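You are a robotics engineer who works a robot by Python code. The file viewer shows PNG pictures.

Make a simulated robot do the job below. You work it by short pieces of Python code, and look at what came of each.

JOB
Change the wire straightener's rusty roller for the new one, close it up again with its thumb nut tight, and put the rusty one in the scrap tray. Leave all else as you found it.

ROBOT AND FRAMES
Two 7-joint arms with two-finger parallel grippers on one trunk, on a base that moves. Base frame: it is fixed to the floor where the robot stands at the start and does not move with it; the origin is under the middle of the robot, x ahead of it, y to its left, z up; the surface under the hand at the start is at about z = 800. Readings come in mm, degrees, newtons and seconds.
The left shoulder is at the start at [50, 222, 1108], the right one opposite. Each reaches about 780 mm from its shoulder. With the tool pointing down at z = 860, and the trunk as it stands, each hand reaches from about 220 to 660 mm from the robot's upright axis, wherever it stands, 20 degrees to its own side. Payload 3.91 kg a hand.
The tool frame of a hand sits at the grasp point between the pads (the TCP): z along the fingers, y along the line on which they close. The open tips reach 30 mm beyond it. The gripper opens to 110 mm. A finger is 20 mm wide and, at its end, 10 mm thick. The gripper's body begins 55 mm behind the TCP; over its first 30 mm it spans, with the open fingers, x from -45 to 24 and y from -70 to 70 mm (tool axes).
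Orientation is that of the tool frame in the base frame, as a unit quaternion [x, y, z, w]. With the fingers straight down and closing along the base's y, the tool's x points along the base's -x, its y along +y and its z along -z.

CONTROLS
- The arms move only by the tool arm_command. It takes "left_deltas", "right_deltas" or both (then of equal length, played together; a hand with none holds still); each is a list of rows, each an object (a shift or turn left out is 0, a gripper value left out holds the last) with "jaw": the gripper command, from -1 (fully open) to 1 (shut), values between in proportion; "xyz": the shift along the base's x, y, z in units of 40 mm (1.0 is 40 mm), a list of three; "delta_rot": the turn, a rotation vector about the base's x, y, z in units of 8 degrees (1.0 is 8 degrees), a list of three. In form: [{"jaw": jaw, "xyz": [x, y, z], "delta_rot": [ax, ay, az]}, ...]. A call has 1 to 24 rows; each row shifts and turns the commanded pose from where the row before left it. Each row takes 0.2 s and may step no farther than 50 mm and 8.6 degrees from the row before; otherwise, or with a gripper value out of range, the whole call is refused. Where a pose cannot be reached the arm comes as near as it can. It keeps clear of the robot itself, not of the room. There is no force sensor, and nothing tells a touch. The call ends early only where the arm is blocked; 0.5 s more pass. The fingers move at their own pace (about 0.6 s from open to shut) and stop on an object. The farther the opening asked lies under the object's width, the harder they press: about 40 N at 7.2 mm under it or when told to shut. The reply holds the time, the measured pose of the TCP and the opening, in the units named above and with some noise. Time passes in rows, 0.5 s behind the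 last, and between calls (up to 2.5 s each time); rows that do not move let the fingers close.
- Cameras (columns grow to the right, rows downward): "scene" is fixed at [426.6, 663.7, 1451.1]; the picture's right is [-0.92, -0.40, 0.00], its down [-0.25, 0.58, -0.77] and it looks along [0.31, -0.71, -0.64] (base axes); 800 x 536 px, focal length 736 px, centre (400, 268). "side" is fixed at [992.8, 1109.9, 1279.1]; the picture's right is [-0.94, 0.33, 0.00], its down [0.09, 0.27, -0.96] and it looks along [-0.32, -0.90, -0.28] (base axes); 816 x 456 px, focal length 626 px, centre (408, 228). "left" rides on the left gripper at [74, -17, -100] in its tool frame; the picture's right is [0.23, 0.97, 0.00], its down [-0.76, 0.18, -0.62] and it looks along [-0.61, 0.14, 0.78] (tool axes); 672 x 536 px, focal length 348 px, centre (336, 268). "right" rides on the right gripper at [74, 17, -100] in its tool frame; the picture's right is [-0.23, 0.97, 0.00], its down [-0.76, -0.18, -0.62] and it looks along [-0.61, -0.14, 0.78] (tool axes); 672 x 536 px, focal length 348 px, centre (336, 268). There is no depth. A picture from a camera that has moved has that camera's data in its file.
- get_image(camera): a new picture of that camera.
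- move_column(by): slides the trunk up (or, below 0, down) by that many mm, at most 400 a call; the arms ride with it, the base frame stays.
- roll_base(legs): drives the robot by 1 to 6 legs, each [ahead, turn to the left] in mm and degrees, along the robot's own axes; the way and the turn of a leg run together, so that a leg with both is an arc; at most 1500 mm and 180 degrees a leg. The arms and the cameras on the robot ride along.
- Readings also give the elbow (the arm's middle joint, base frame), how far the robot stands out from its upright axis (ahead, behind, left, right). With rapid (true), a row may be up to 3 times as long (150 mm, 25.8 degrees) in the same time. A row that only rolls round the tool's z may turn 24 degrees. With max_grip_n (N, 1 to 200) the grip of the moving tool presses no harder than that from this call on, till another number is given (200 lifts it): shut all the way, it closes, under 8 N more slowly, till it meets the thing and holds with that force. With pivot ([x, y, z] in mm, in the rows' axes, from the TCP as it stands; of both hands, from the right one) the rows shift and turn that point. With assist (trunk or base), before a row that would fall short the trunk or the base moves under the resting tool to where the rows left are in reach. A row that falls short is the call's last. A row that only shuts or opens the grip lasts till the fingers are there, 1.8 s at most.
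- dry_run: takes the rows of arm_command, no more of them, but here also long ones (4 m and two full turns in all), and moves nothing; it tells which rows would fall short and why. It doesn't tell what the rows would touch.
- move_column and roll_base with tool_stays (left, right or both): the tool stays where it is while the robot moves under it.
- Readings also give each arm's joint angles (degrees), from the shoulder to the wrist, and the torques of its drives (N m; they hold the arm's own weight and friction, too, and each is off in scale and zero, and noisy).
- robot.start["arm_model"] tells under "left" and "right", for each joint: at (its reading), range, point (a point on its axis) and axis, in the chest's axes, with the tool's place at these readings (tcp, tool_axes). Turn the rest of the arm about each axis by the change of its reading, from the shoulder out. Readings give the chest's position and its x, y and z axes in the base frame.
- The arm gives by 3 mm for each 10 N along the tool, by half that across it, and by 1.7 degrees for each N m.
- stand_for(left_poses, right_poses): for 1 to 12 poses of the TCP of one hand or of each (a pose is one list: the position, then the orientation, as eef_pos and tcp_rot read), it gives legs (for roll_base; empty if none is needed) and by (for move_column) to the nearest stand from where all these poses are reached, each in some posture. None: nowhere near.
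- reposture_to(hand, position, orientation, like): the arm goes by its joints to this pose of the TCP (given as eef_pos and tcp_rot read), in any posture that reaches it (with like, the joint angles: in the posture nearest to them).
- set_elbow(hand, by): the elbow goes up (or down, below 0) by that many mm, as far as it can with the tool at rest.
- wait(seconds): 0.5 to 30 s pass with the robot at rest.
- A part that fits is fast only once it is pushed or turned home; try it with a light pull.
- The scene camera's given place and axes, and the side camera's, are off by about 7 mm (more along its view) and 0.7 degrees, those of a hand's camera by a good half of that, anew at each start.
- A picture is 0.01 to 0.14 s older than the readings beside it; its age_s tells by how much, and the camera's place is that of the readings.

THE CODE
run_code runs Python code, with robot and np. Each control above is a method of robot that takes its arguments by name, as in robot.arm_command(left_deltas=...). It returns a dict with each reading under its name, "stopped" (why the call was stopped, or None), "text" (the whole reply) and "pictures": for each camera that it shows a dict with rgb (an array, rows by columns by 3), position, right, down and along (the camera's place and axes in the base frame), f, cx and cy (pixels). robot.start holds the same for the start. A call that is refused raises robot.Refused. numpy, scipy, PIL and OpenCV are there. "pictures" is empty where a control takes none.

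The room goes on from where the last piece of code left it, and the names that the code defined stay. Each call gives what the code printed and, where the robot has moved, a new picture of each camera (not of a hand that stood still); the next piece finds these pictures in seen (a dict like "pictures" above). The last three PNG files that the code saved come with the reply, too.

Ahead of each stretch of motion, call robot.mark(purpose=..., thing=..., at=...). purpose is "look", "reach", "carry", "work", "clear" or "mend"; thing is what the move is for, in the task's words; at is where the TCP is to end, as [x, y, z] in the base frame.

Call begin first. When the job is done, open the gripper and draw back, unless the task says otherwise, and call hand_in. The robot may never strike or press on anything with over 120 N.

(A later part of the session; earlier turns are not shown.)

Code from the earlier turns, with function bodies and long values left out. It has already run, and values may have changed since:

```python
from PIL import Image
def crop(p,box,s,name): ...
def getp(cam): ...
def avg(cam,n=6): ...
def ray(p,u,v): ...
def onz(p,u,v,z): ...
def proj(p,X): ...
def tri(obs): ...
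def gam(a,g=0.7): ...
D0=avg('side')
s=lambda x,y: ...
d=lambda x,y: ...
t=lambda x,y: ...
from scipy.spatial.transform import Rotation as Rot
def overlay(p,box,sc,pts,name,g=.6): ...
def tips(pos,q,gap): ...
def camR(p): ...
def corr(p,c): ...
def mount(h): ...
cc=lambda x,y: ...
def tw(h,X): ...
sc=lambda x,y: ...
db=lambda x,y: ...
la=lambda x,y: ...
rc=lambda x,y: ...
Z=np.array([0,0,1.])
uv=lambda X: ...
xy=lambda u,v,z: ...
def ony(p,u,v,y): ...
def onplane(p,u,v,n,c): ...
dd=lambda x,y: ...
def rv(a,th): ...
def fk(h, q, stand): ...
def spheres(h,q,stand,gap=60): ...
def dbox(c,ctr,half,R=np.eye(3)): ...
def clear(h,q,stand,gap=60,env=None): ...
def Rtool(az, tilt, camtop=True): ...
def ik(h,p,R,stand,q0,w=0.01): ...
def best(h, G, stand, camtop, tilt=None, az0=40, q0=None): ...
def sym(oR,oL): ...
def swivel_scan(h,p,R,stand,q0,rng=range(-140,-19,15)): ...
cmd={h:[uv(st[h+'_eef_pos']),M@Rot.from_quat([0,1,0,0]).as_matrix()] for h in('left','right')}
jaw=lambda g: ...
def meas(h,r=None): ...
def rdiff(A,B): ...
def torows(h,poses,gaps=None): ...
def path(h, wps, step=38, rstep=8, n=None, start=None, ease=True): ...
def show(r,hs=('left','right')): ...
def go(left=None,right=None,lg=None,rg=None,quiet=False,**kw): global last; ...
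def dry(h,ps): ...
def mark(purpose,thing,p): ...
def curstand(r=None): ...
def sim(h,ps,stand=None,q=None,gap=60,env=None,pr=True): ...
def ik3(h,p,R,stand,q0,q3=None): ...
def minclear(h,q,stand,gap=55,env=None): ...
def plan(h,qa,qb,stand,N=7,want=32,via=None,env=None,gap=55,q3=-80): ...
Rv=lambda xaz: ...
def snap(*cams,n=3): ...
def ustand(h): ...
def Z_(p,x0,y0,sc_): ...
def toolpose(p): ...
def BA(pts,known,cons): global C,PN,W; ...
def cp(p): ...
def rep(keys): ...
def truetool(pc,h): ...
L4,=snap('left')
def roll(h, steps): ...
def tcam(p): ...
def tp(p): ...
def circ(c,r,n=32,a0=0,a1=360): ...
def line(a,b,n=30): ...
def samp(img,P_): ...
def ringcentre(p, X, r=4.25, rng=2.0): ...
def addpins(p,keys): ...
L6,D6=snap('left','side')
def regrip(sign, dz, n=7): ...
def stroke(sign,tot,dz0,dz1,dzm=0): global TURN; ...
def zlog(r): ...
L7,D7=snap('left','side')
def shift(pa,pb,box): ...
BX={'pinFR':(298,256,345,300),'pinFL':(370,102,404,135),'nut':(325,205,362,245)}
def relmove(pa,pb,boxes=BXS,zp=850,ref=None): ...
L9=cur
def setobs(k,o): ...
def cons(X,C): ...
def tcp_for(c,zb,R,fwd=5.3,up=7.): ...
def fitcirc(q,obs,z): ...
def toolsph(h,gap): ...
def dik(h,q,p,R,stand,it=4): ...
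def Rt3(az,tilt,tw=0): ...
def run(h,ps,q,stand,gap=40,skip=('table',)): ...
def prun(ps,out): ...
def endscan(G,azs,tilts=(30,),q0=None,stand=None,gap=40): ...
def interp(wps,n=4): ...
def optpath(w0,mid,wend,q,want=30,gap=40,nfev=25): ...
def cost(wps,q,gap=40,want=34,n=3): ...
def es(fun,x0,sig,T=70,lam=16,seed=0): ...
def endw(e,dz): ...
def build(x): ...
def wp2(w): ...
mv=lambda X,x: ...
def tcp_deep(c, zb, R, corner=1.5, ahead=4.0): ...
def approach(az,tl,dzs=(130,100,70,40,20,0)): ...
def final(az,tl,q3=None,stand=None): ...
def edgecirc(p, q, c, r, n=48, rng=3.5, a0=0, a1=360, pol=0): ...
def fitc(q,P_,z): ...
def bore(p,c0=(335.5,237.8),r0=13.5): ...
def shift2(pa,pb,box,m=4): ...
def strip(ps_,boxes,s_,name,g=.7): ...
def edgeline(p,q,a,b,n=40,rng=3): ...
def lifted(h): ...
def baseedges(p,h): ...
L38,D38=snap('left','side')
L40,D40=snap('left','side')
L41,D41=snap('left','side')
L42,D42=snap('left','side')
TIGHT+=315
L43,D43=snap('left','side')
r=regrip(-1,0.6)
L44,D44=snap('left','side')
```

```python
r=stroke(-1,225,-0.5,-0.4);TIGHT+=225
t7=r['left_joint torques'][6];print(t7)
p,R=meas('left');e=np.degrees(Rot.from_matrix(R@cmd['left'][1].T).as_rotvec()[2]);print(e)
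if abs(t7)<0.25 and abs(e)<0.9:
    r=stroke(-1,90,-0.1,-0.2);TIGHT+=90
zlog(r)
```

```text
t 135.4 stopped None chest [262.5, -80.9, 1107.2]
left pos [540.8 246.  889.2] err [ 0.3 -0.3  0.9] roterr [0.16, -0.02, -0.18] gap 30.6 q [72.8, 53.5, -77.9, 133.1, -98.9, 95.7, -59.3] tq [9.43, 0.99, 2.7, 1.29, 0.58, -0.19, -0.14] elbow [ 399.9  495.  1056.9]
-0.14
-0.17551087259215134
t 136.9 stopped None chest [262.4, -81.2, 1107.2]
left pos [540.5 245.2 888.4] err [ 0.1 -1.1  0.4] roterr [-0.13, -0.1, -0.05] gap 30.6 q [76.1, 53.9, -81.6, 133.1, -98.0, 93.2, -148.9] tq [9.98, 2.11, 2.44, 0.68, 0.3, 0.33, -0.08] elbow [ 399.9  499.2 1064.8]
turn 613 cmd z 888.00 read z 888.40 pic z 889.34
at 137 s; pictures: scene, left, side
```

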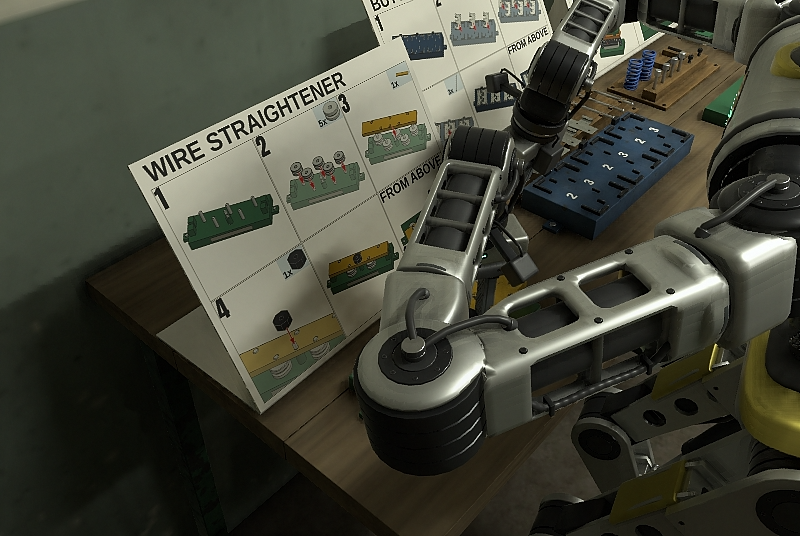

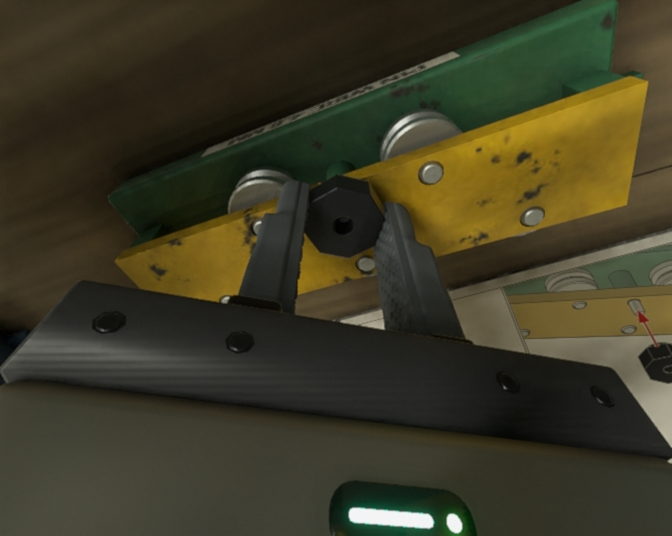

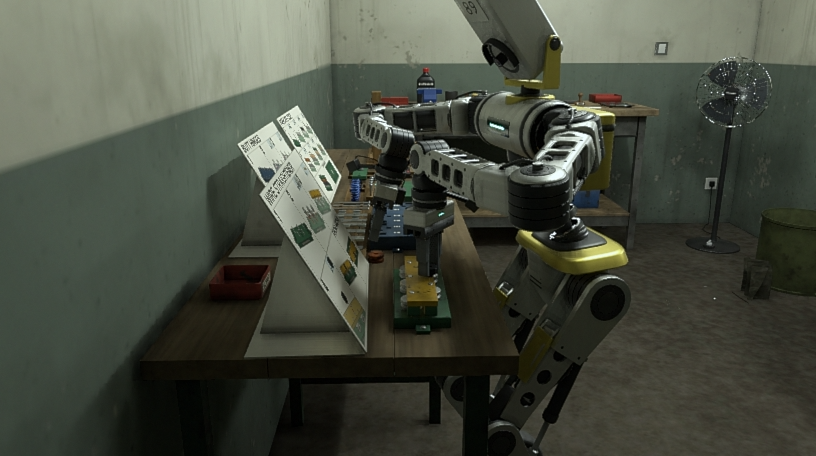

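```python
r=regrip(-1,0.3)
L45,D45=snap('left','side')
print('hand rel L9',relmove(L9,L45),'nut',shift(L9,L45,BX['nut']))
print('hand rel L6',relmove(L6,L45),'nut',shift(L6,L45,BX['nut']))
for n_,p in (('D6',D6),('D40',D40),('D42',D42),('D44',D44),('D45',D45)): print(n_,shift(D0,p,(423,263,437,272)),shift(D6,p,(423,263,437,272)))
strip([L6,L7,L45],[(300,165,400,265)],450,'a.png',g=.5)
```

```text
t 141.4 stopped None chest [262.4, -80.7, 1106.1]
left pos [539.8 245.8 888.3] err [-0.6 -0.5  0. ] roterr [-0.31, -0.08, 0.0] gap 30.6 q [62.9, 51.9, -66.8, 133.1, -101.1, 101.7, 164.6] tq [9.55, 2.33, 3.46, 0.79, 0.07, -0.04, -0.05] elbow [ 395.1  490.7 1018.1]
hand rel L9 ([0.07, 0.58, -5.55, -0.13], 6, 0.71) nut [-0.7 -0.1  1. ]
hand rel L6 ([-0.12, 0.59, 0.25, 0.01], 6, 0.55) nut [-0.3 -0.   1. ]
D6 [-0.7 -0.2  0.8] [0. 0. 1.]
D40 [-0.7 -1.7  0.8] [-0.  -1.3  0.9]
D42 [-0.6 -1.1  0.9] [ 0.1 -0.9  1. ]
D44 [-0.7 -0.7  0.9] [-0.  -0.3  0.9]
D45 [-0.8 -0.1  0.9] [-0.1  0.1  1. ]
at 141 s; pictures: scene, left, side, a.png
```

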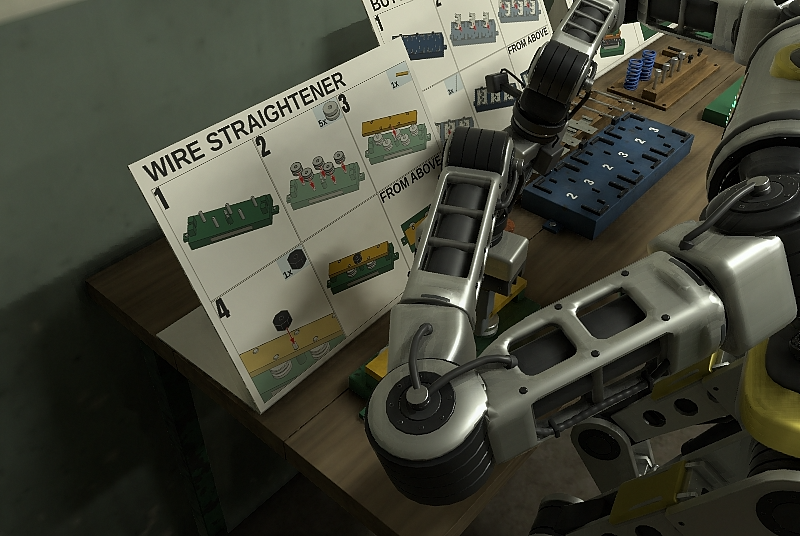

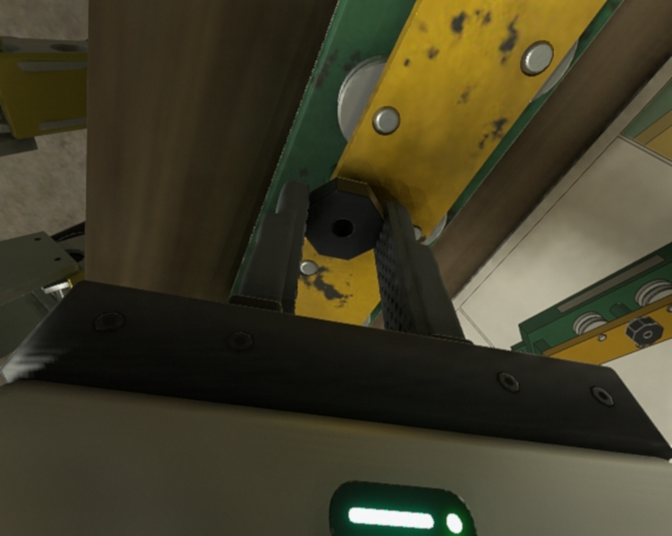

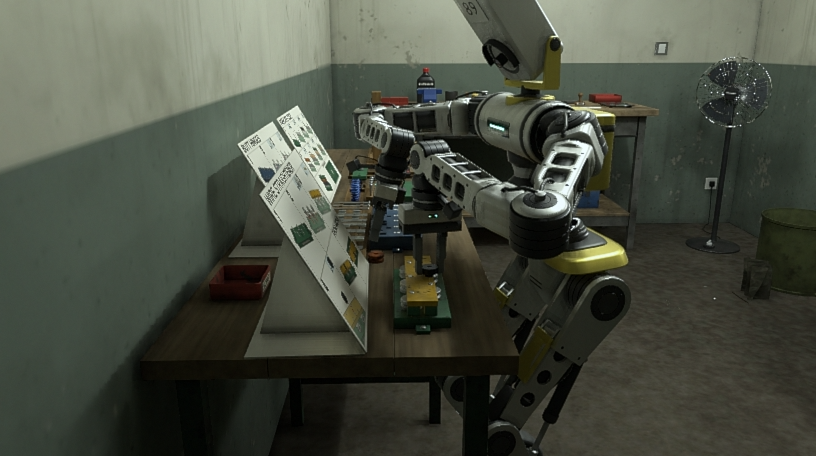

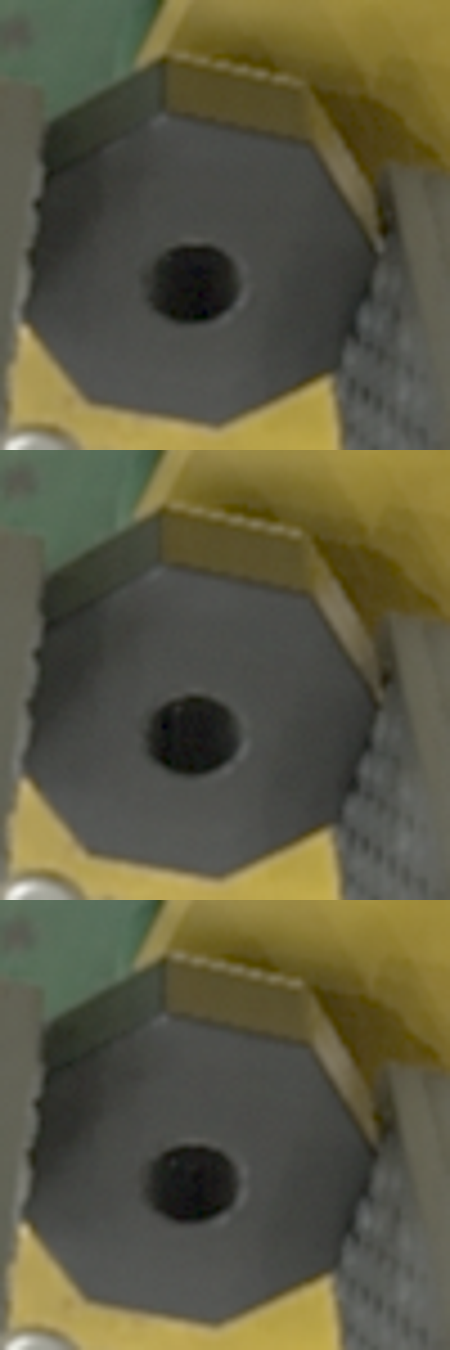

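```python
def feel(r):
    p,R=meas('left',r);e=np.degrees(Rot.from_matrix(R@cmd['left'][1].T).as_rotvec()[2])
    return r['left_joint torques'][6],e,r['left_finger_gap'],r['left_joint angles'][6]
r=stroke(-1,190,-0.5,-0.2);TIGHT+=190;done=190;print(done,feel(r))
while done<315:
    t7,e,g,q7=feel(r)
    if abs(t7)>0.25 or abs(e)>0.8 or g>31.0 or r['stopped']: break
    a=min(18,315-done)
    r=go(left=roll('left',[(-a/2,-0.02),(-a/2,-0.02)]),lg=0,quiet=True);done+=a;TIGHT+=a
    print(done,np.round(feel(r),2))
show(r,['left'])
L46,D46=snap('left','side')
```

```text
t 144.0 stopped None chest [262.5, -79.1, 1107.4]
left pos [540.6 245.7 888.1] err [ 0.2 -0.7  0.5] roterr [0.35, -0.11, 0.14] gap 30.6 q [70.5, 52.9, -75.9, 133.1, -99.8, 97.0, -23.9] tq [9.65, 2.25, 3.48, 0.75, 0.03, -0.21, -0.24] elbow [ 399.6  495.3 1045.3]
190 (-0.24, np.float64(0.1375929291101653), 30.6, -23.9)
208 [ -0.3   0.4  30.6 -41.5]
t 144.7 stopped None chest [262.5, -79.1, 1107.5]
left pos [540.5 245.6 888.1] err [ 0.1 -0.7  0.5] roterr [0.25, -0.24, 0.44] gap 30.6 q [71.0, 53.0, -76.4, 133.2, -99.8, 96.6, -41.5] tq [9.97, 2.02, 3.01, 0.83, 0.16, -0.12, -0.34] elbow [ 400.3  495.7 1045.8]
at 145 s; pictures: scene, left, side
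```

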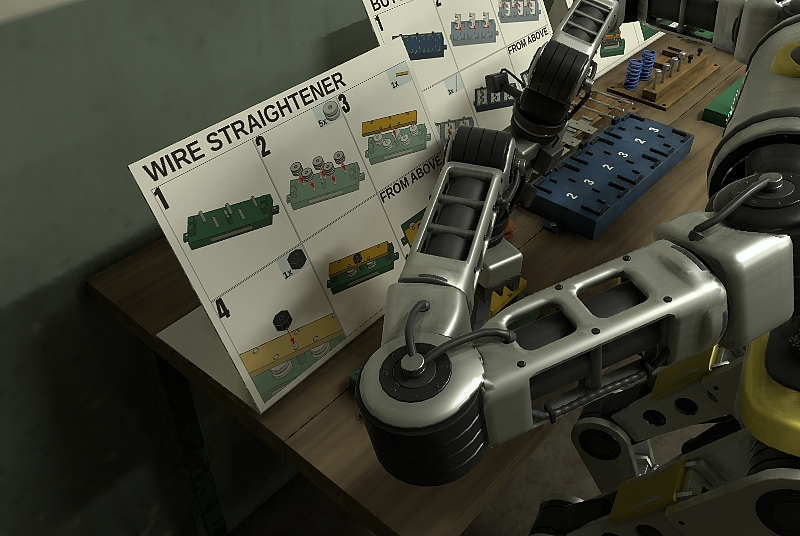

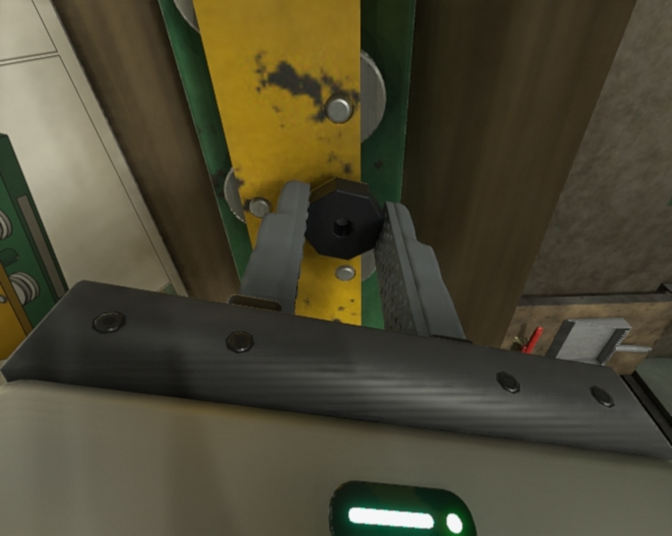

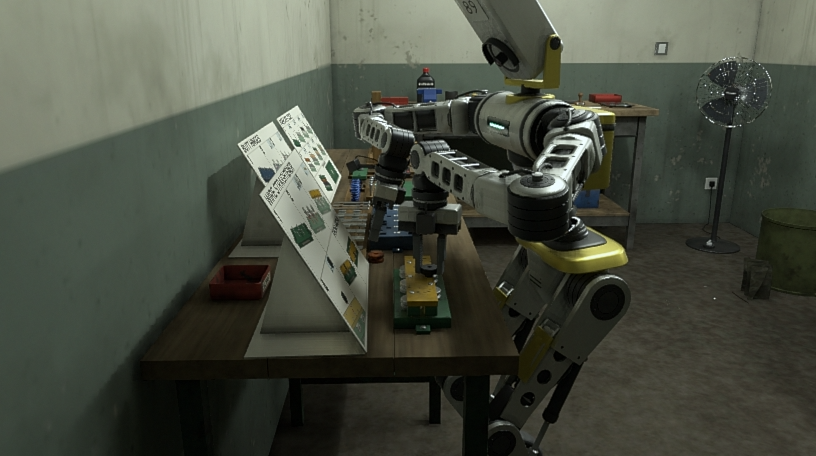

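```python
while done<310:
    a=12
    r=go(left=roll('left',[(-a/2,-0.01),(-a/2,-0.01)]),lg=0,quiet=True);done+=a;TIGHT+=a
    t7,e,g,q7=feel(r);print(done,t7,round(e,2),g,q7)
    if abs(t7)>0.75 or abs(e)>1.6 or g>31.0 or r['stopped']: break
show(r,['left'])
L47,D47=snap('left','side')
strip([L45,L46,L47],[(290,155,410,275)],450,'a.png',g=.5)
```

```text
220 -0.52 0.44 30.6 -53.3
232 -0.57 0.59 30.6 -65.2
244 -0.68 0.8 30.6 -77.0
256 -0.72 0.56 30.6 -89.2
268 -0.77 0.87 30.6 -101.0
t 148.4 stopped None chest [262.5, -80.1, 1105.9]
left pos [540.4 246.  888. ] err [-0.1 -0.3  0.5] roterr [-0.02, -0.36, 0.87] gap 30.6 q [73.7, 53.7, -79.1, 133.4, -98.8, 94.7, -101.0] tq [10.49, 1.75, 3.08, 1.12, -0.08, 0.02, -0.77] elbow [ 399.   498.7 1056.3]
at 148 s; pictures: scene, left, side, a.png
```

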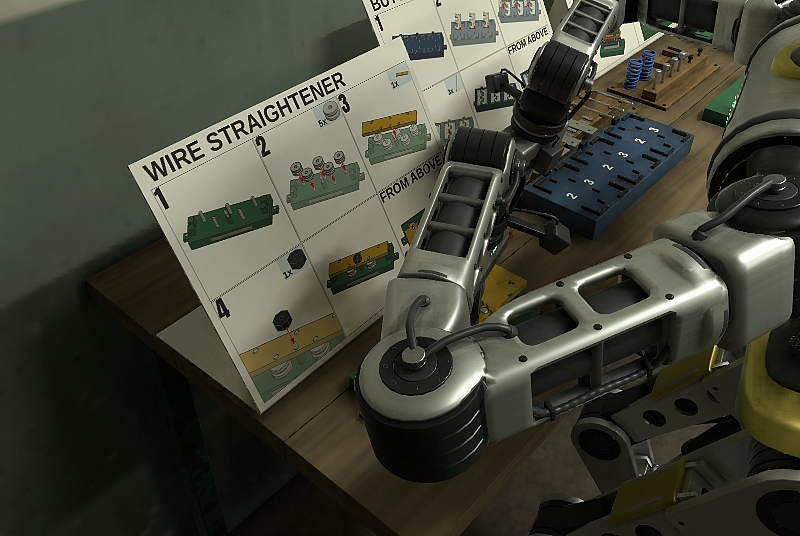

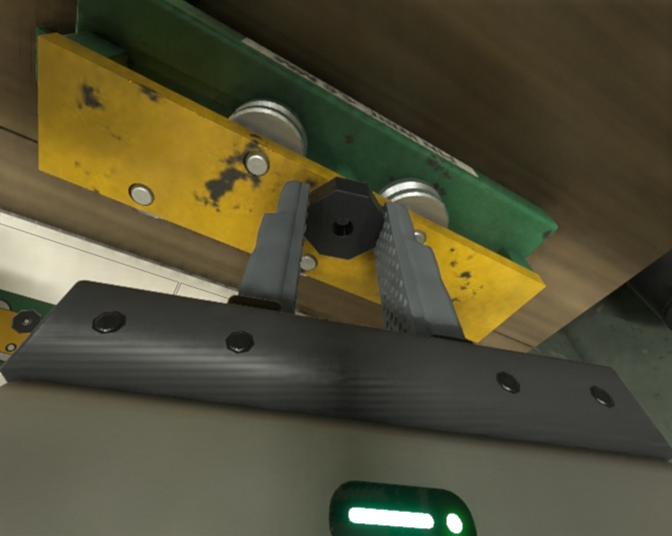

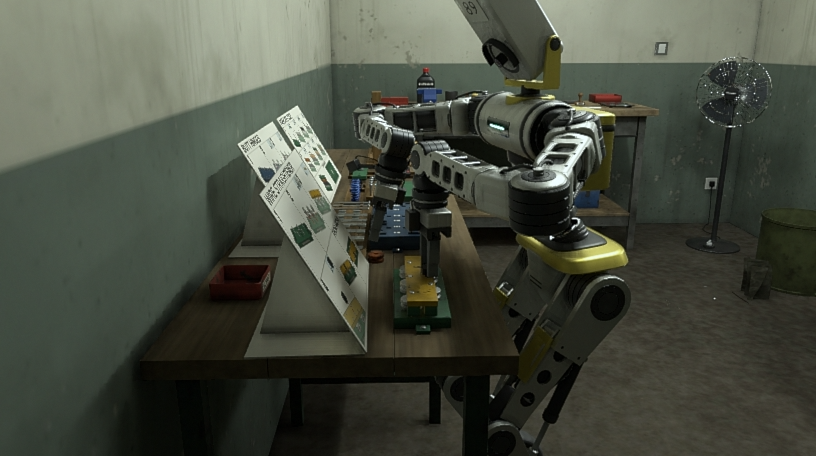

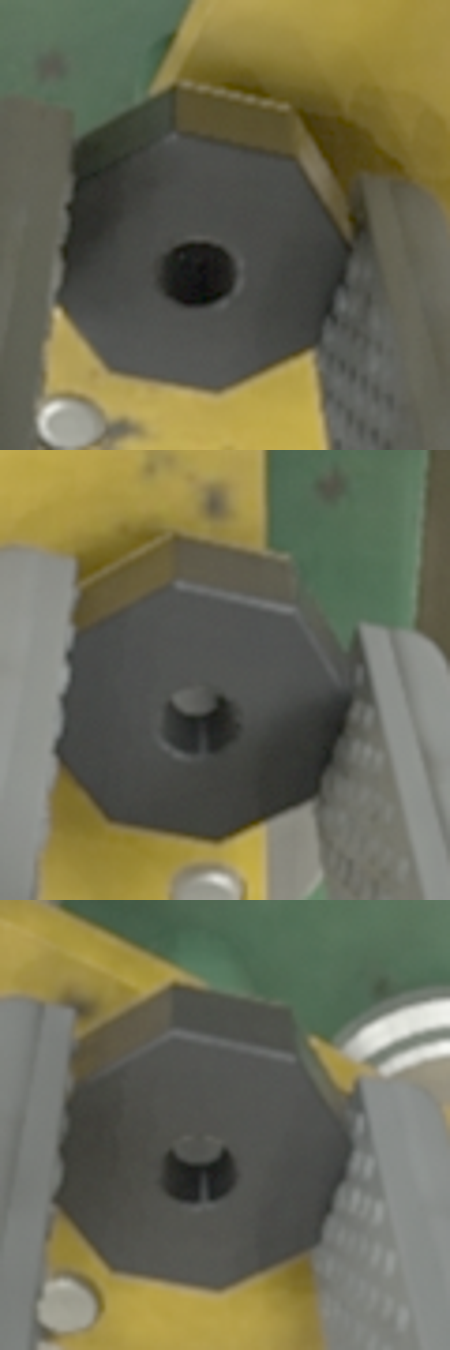

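```python
while done<298:
    a=10
    r=go(left=roll('left',[(-a/2,-0.01),(-a/2,-0.01)]),lg=0,quiet=True);done+=a;TIGHT+=a
    t7,e,g,q7=feel(r);print(done,t7,round(e,2),g,q7)
    if abs(t7)>1.2 or abs(e)>2.2 or g>31.0 or r['stopped']: break
show(r,['left'])
L48,D48=snap('left','side')
print(np.degrees(np.arctan2(cmd['left'][1][1,0],cmd['left'][1][0,0])))
Image.fromarray(np.vstack([gam(L4['rgb'],.7)[:330],gam(L48['rgb'],.7)[:330]])).resize((1344,1320),Image.BICUBIC).save('a.png')
```

```text
278 -0.84 0.98 30.6 -110.9
288 -0.89 0.88 30.6 -120.9
298 -1.06 1.04 30.8 -130.6
t 150.6 stopped None chest [264.5, -80.5, 1104.7]
left pos [540.6 246.1 888. ] err [ 0.1 -0.3  0.6] roterr [0.0, -0.11, 1.04] gap 30.8 q [76.1, 53.9, -81.3, 133.2, -97.8, 93.5, -130.6] tq [10.14, 1.11, 3.52, 1.26, -0.13, -0.38, -1.06] elbow [ 399.9  496.9 1063. ]
163.30000000000007
at 151 s; pictures: scene, left, side, a.png
```

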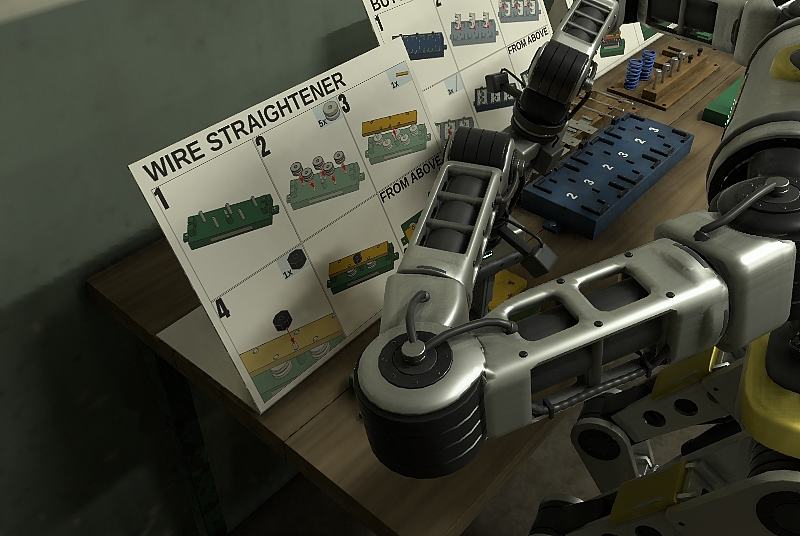

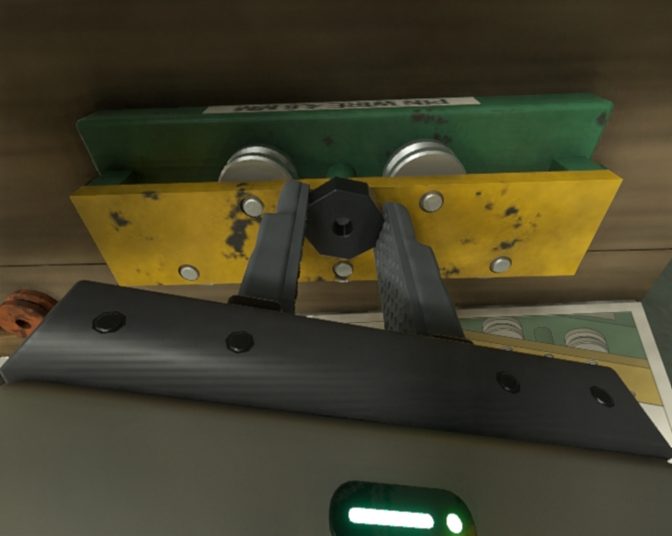

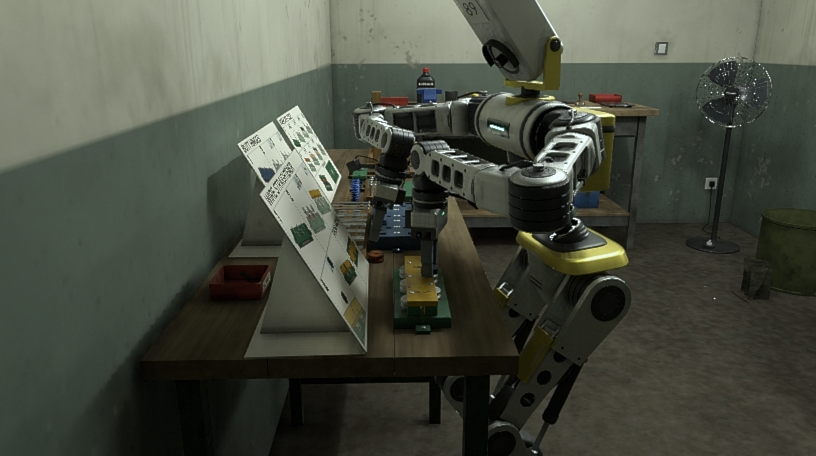

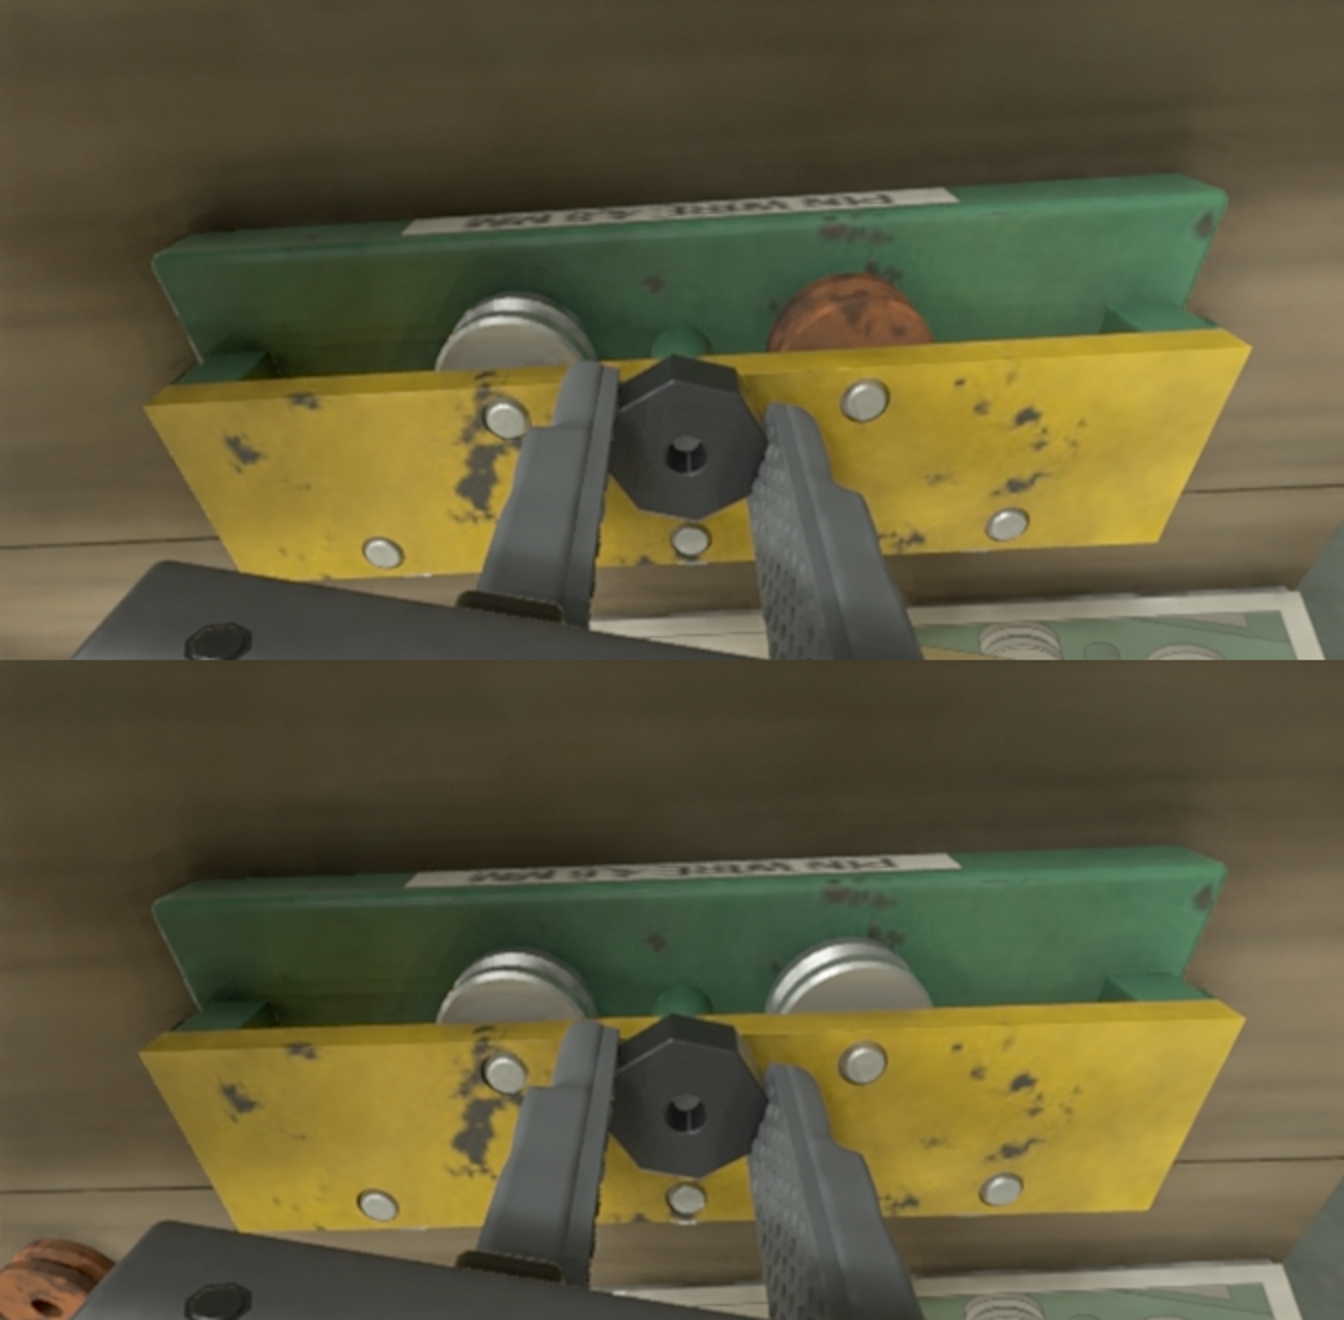

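```python
r=go(left=roll('left',[(-2,0),(-2,0)]),lg=0);done+=4;TIGHT+=4
print(feel(r))
L49,D49=snap('left','side')
strip([L4,L48,L49],[(290,155,410,275),(60,80,260,280),(440,80,640,280)],400,'a.png',g=.6)
```

```text
t 151.3 stopped None chest [264.5, -80.8, 1104.7]
left pos [540.7 246.  888. ] err [ 0.3 -0.3  0.6] roterr [-0.12, -0.23, 1.31] gap 30.8 q [76.2, 53.9, -81.3, 133.2, -97.8, 93.5, -134.4] tq [9.52, 0.99, 3.15, 0.44, -0.25, -0.04, -1.11] elbow [ 399.9  496.9 1063. ]
(-1.11, np.float64(1.3088309939390639), 30.8, -134.4)
at 151 s; pictures: scene, left, side, a.png
```

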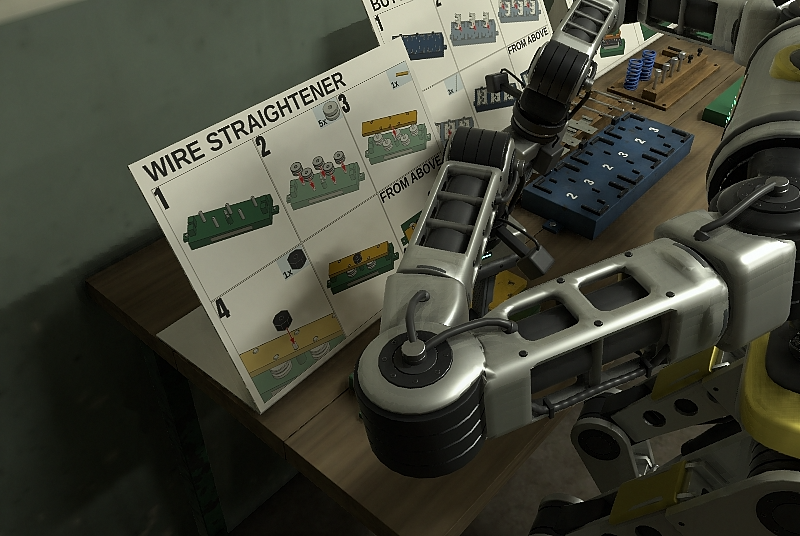

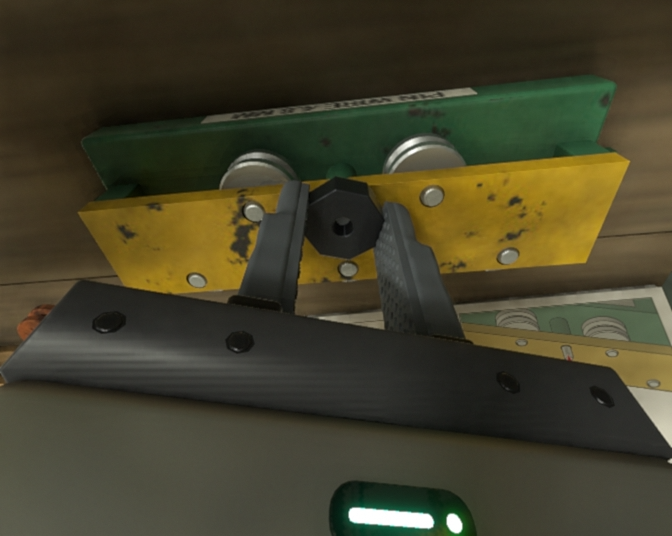

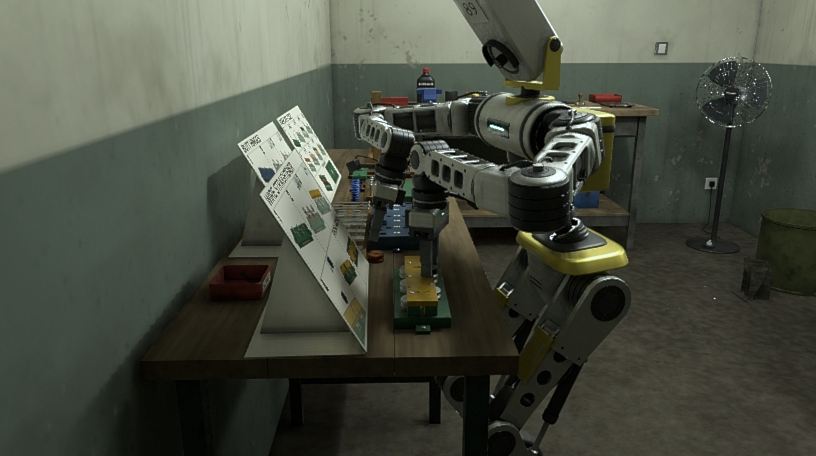

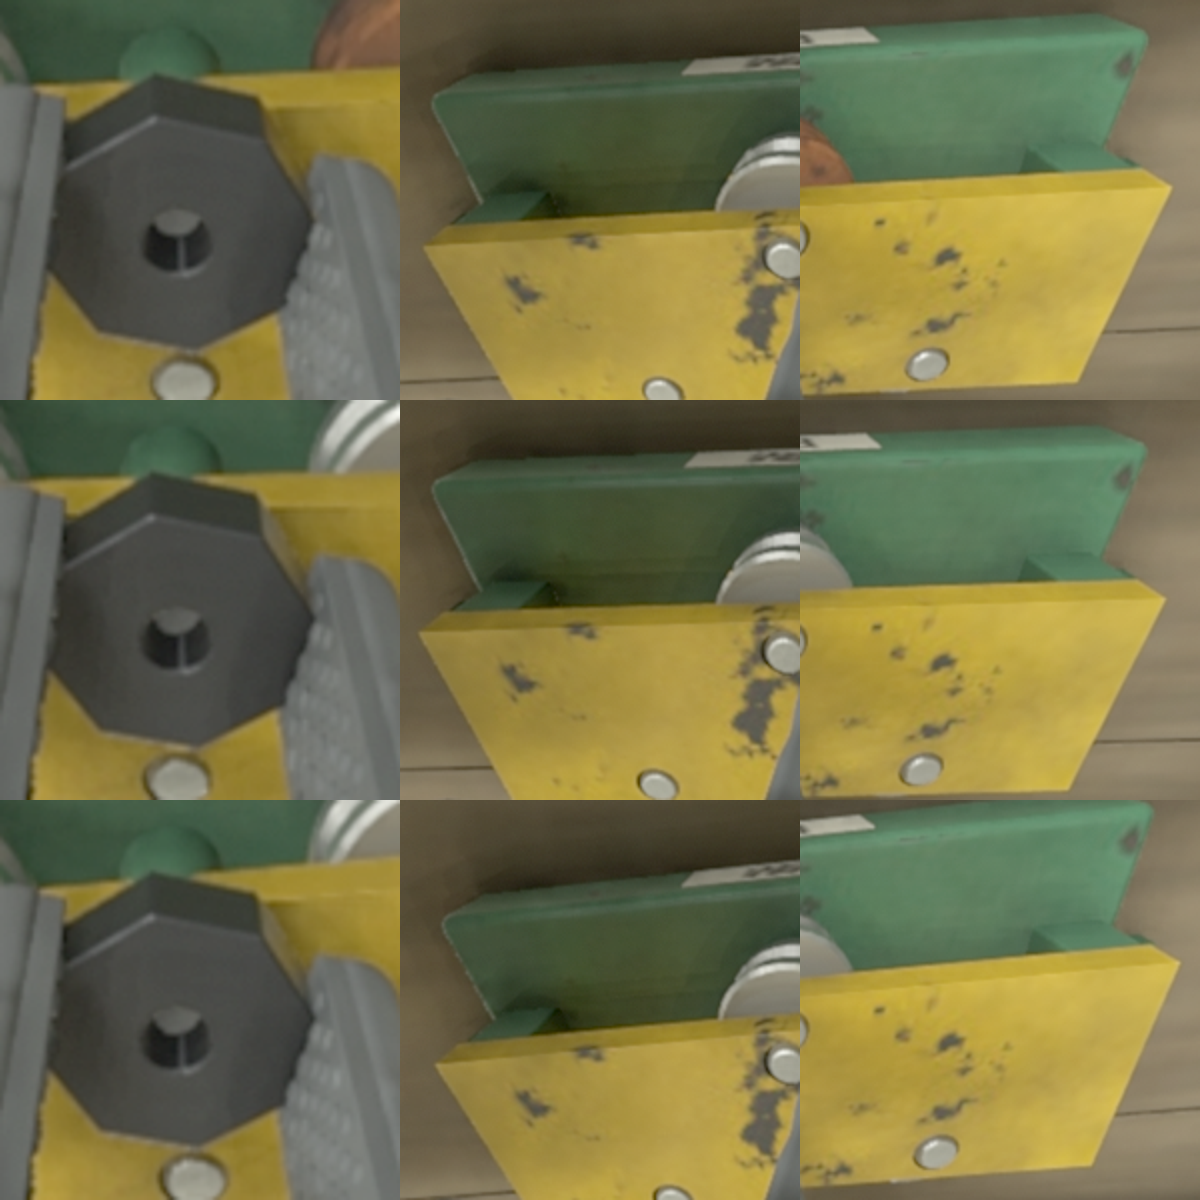

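```python
r=go(left=roll('left',[(-3,0),(-3,0)]),lg=0);done+=6;TIGHT+=6
print(feel(r))
L50,D50=snap('left','side')
strip([L4,L49,L50],[(290,155,410,275)],500,'a.png',g=.6)
```

```text
t 152.0 stopped None chest [264.7, -80.4, 1104.7]
left pos [540.7 246.  888. ] err [ 0.3 -0.3  0.6] roterr [-0.12, -0.11, 1.47] gap 30.8 q [76.3, 53.8, -81.4, 133.2, -97.7, 93.6, -140.3] tq [10.14, -0.08, 3.41, 1.44, 0.27, -0.52, -1.17] elbow [ 399.9  496.9 1063. ]
(-1.17, np.float64(1.4726944621956228), 30.8, -140.3)
at 152 s; pictures: scene, left, side, a.png
```

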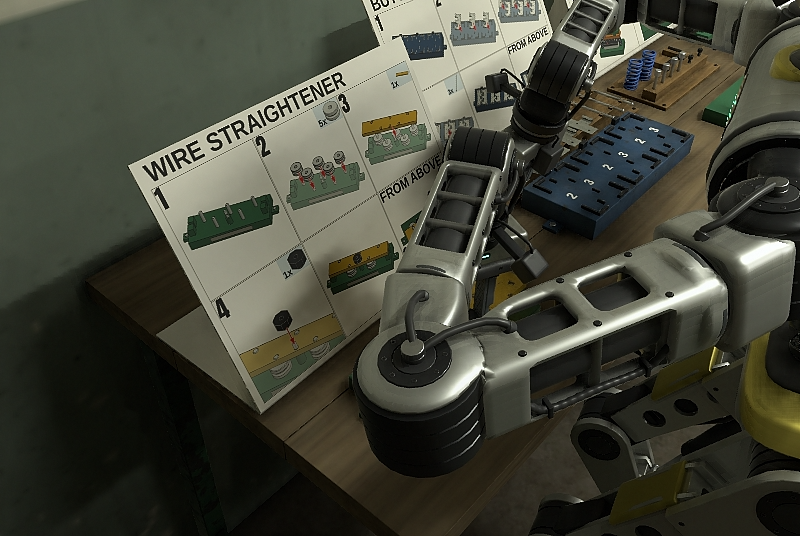

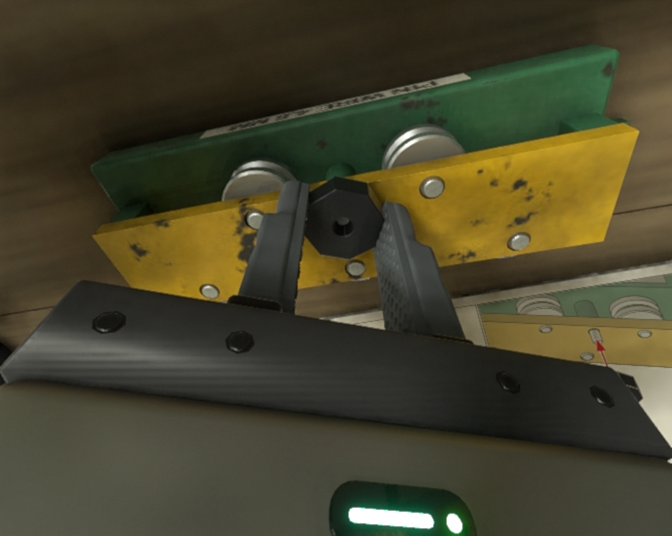

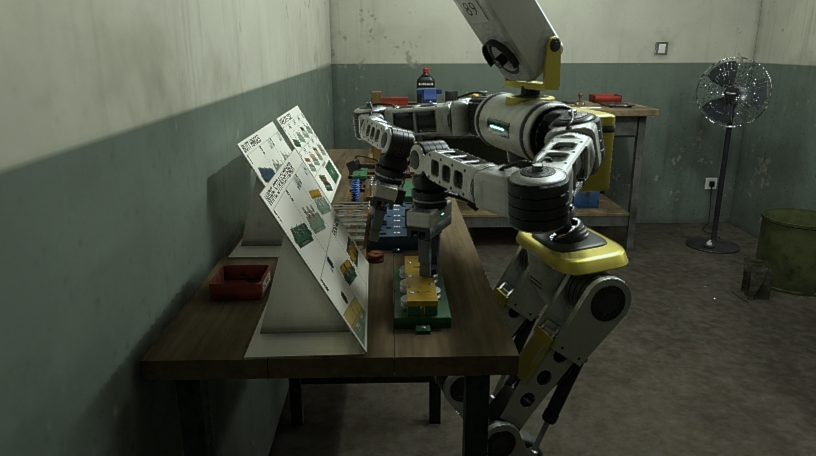

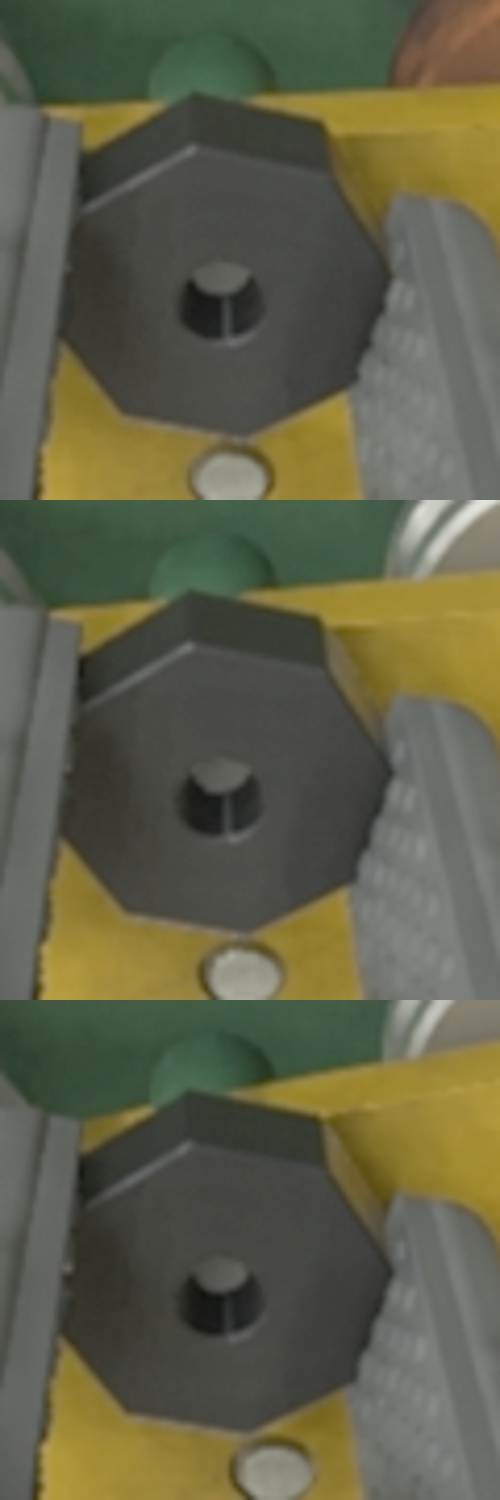

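```python
p0,R0=cmd['left']
LP=np.array([485,300,985.])
ps=[(p0,R0),(p0+Z*4,R0)]+path('left',[(p0+Z*45,R0),(LP,Rv(175))],step=30,rstep=6,start=(p0+Z*4,R0))
print(len(ps),dry('left',ps))
mark('clear','thumb nut',LP)
r=go(left=ps,lg=[50,50]+[60]*(len(ps)-2))
L51,D51,R51,S51=snap('left','side','right','scene')
crop(gam(L51['rgb'],.75),(100,0,672,400),2,'a.png')
crop(gam(R51['rgb'],.75),(170,30,470,330),4,'b.png')
```

```text
8 every row is in reach
t 154.4 stopped None chest [263.3, -80.4, 1109.1]
left pos [482.  299.2 986. ] err [-3.  -0.8  1. ] roterr [-0.23, -0.03, -0.01] gap 59.8 q [86.9, 71.5, -68.4, 141.7, -75.9, 102.1, -127.0] tq [7.08, 0.83, 2.51, -1.61, 0.12, 0.0, -0.12] elbow [ 315.8  525.5 1108.6]
at 154 s; pictures: scene, left, side, a.png, b.png
```

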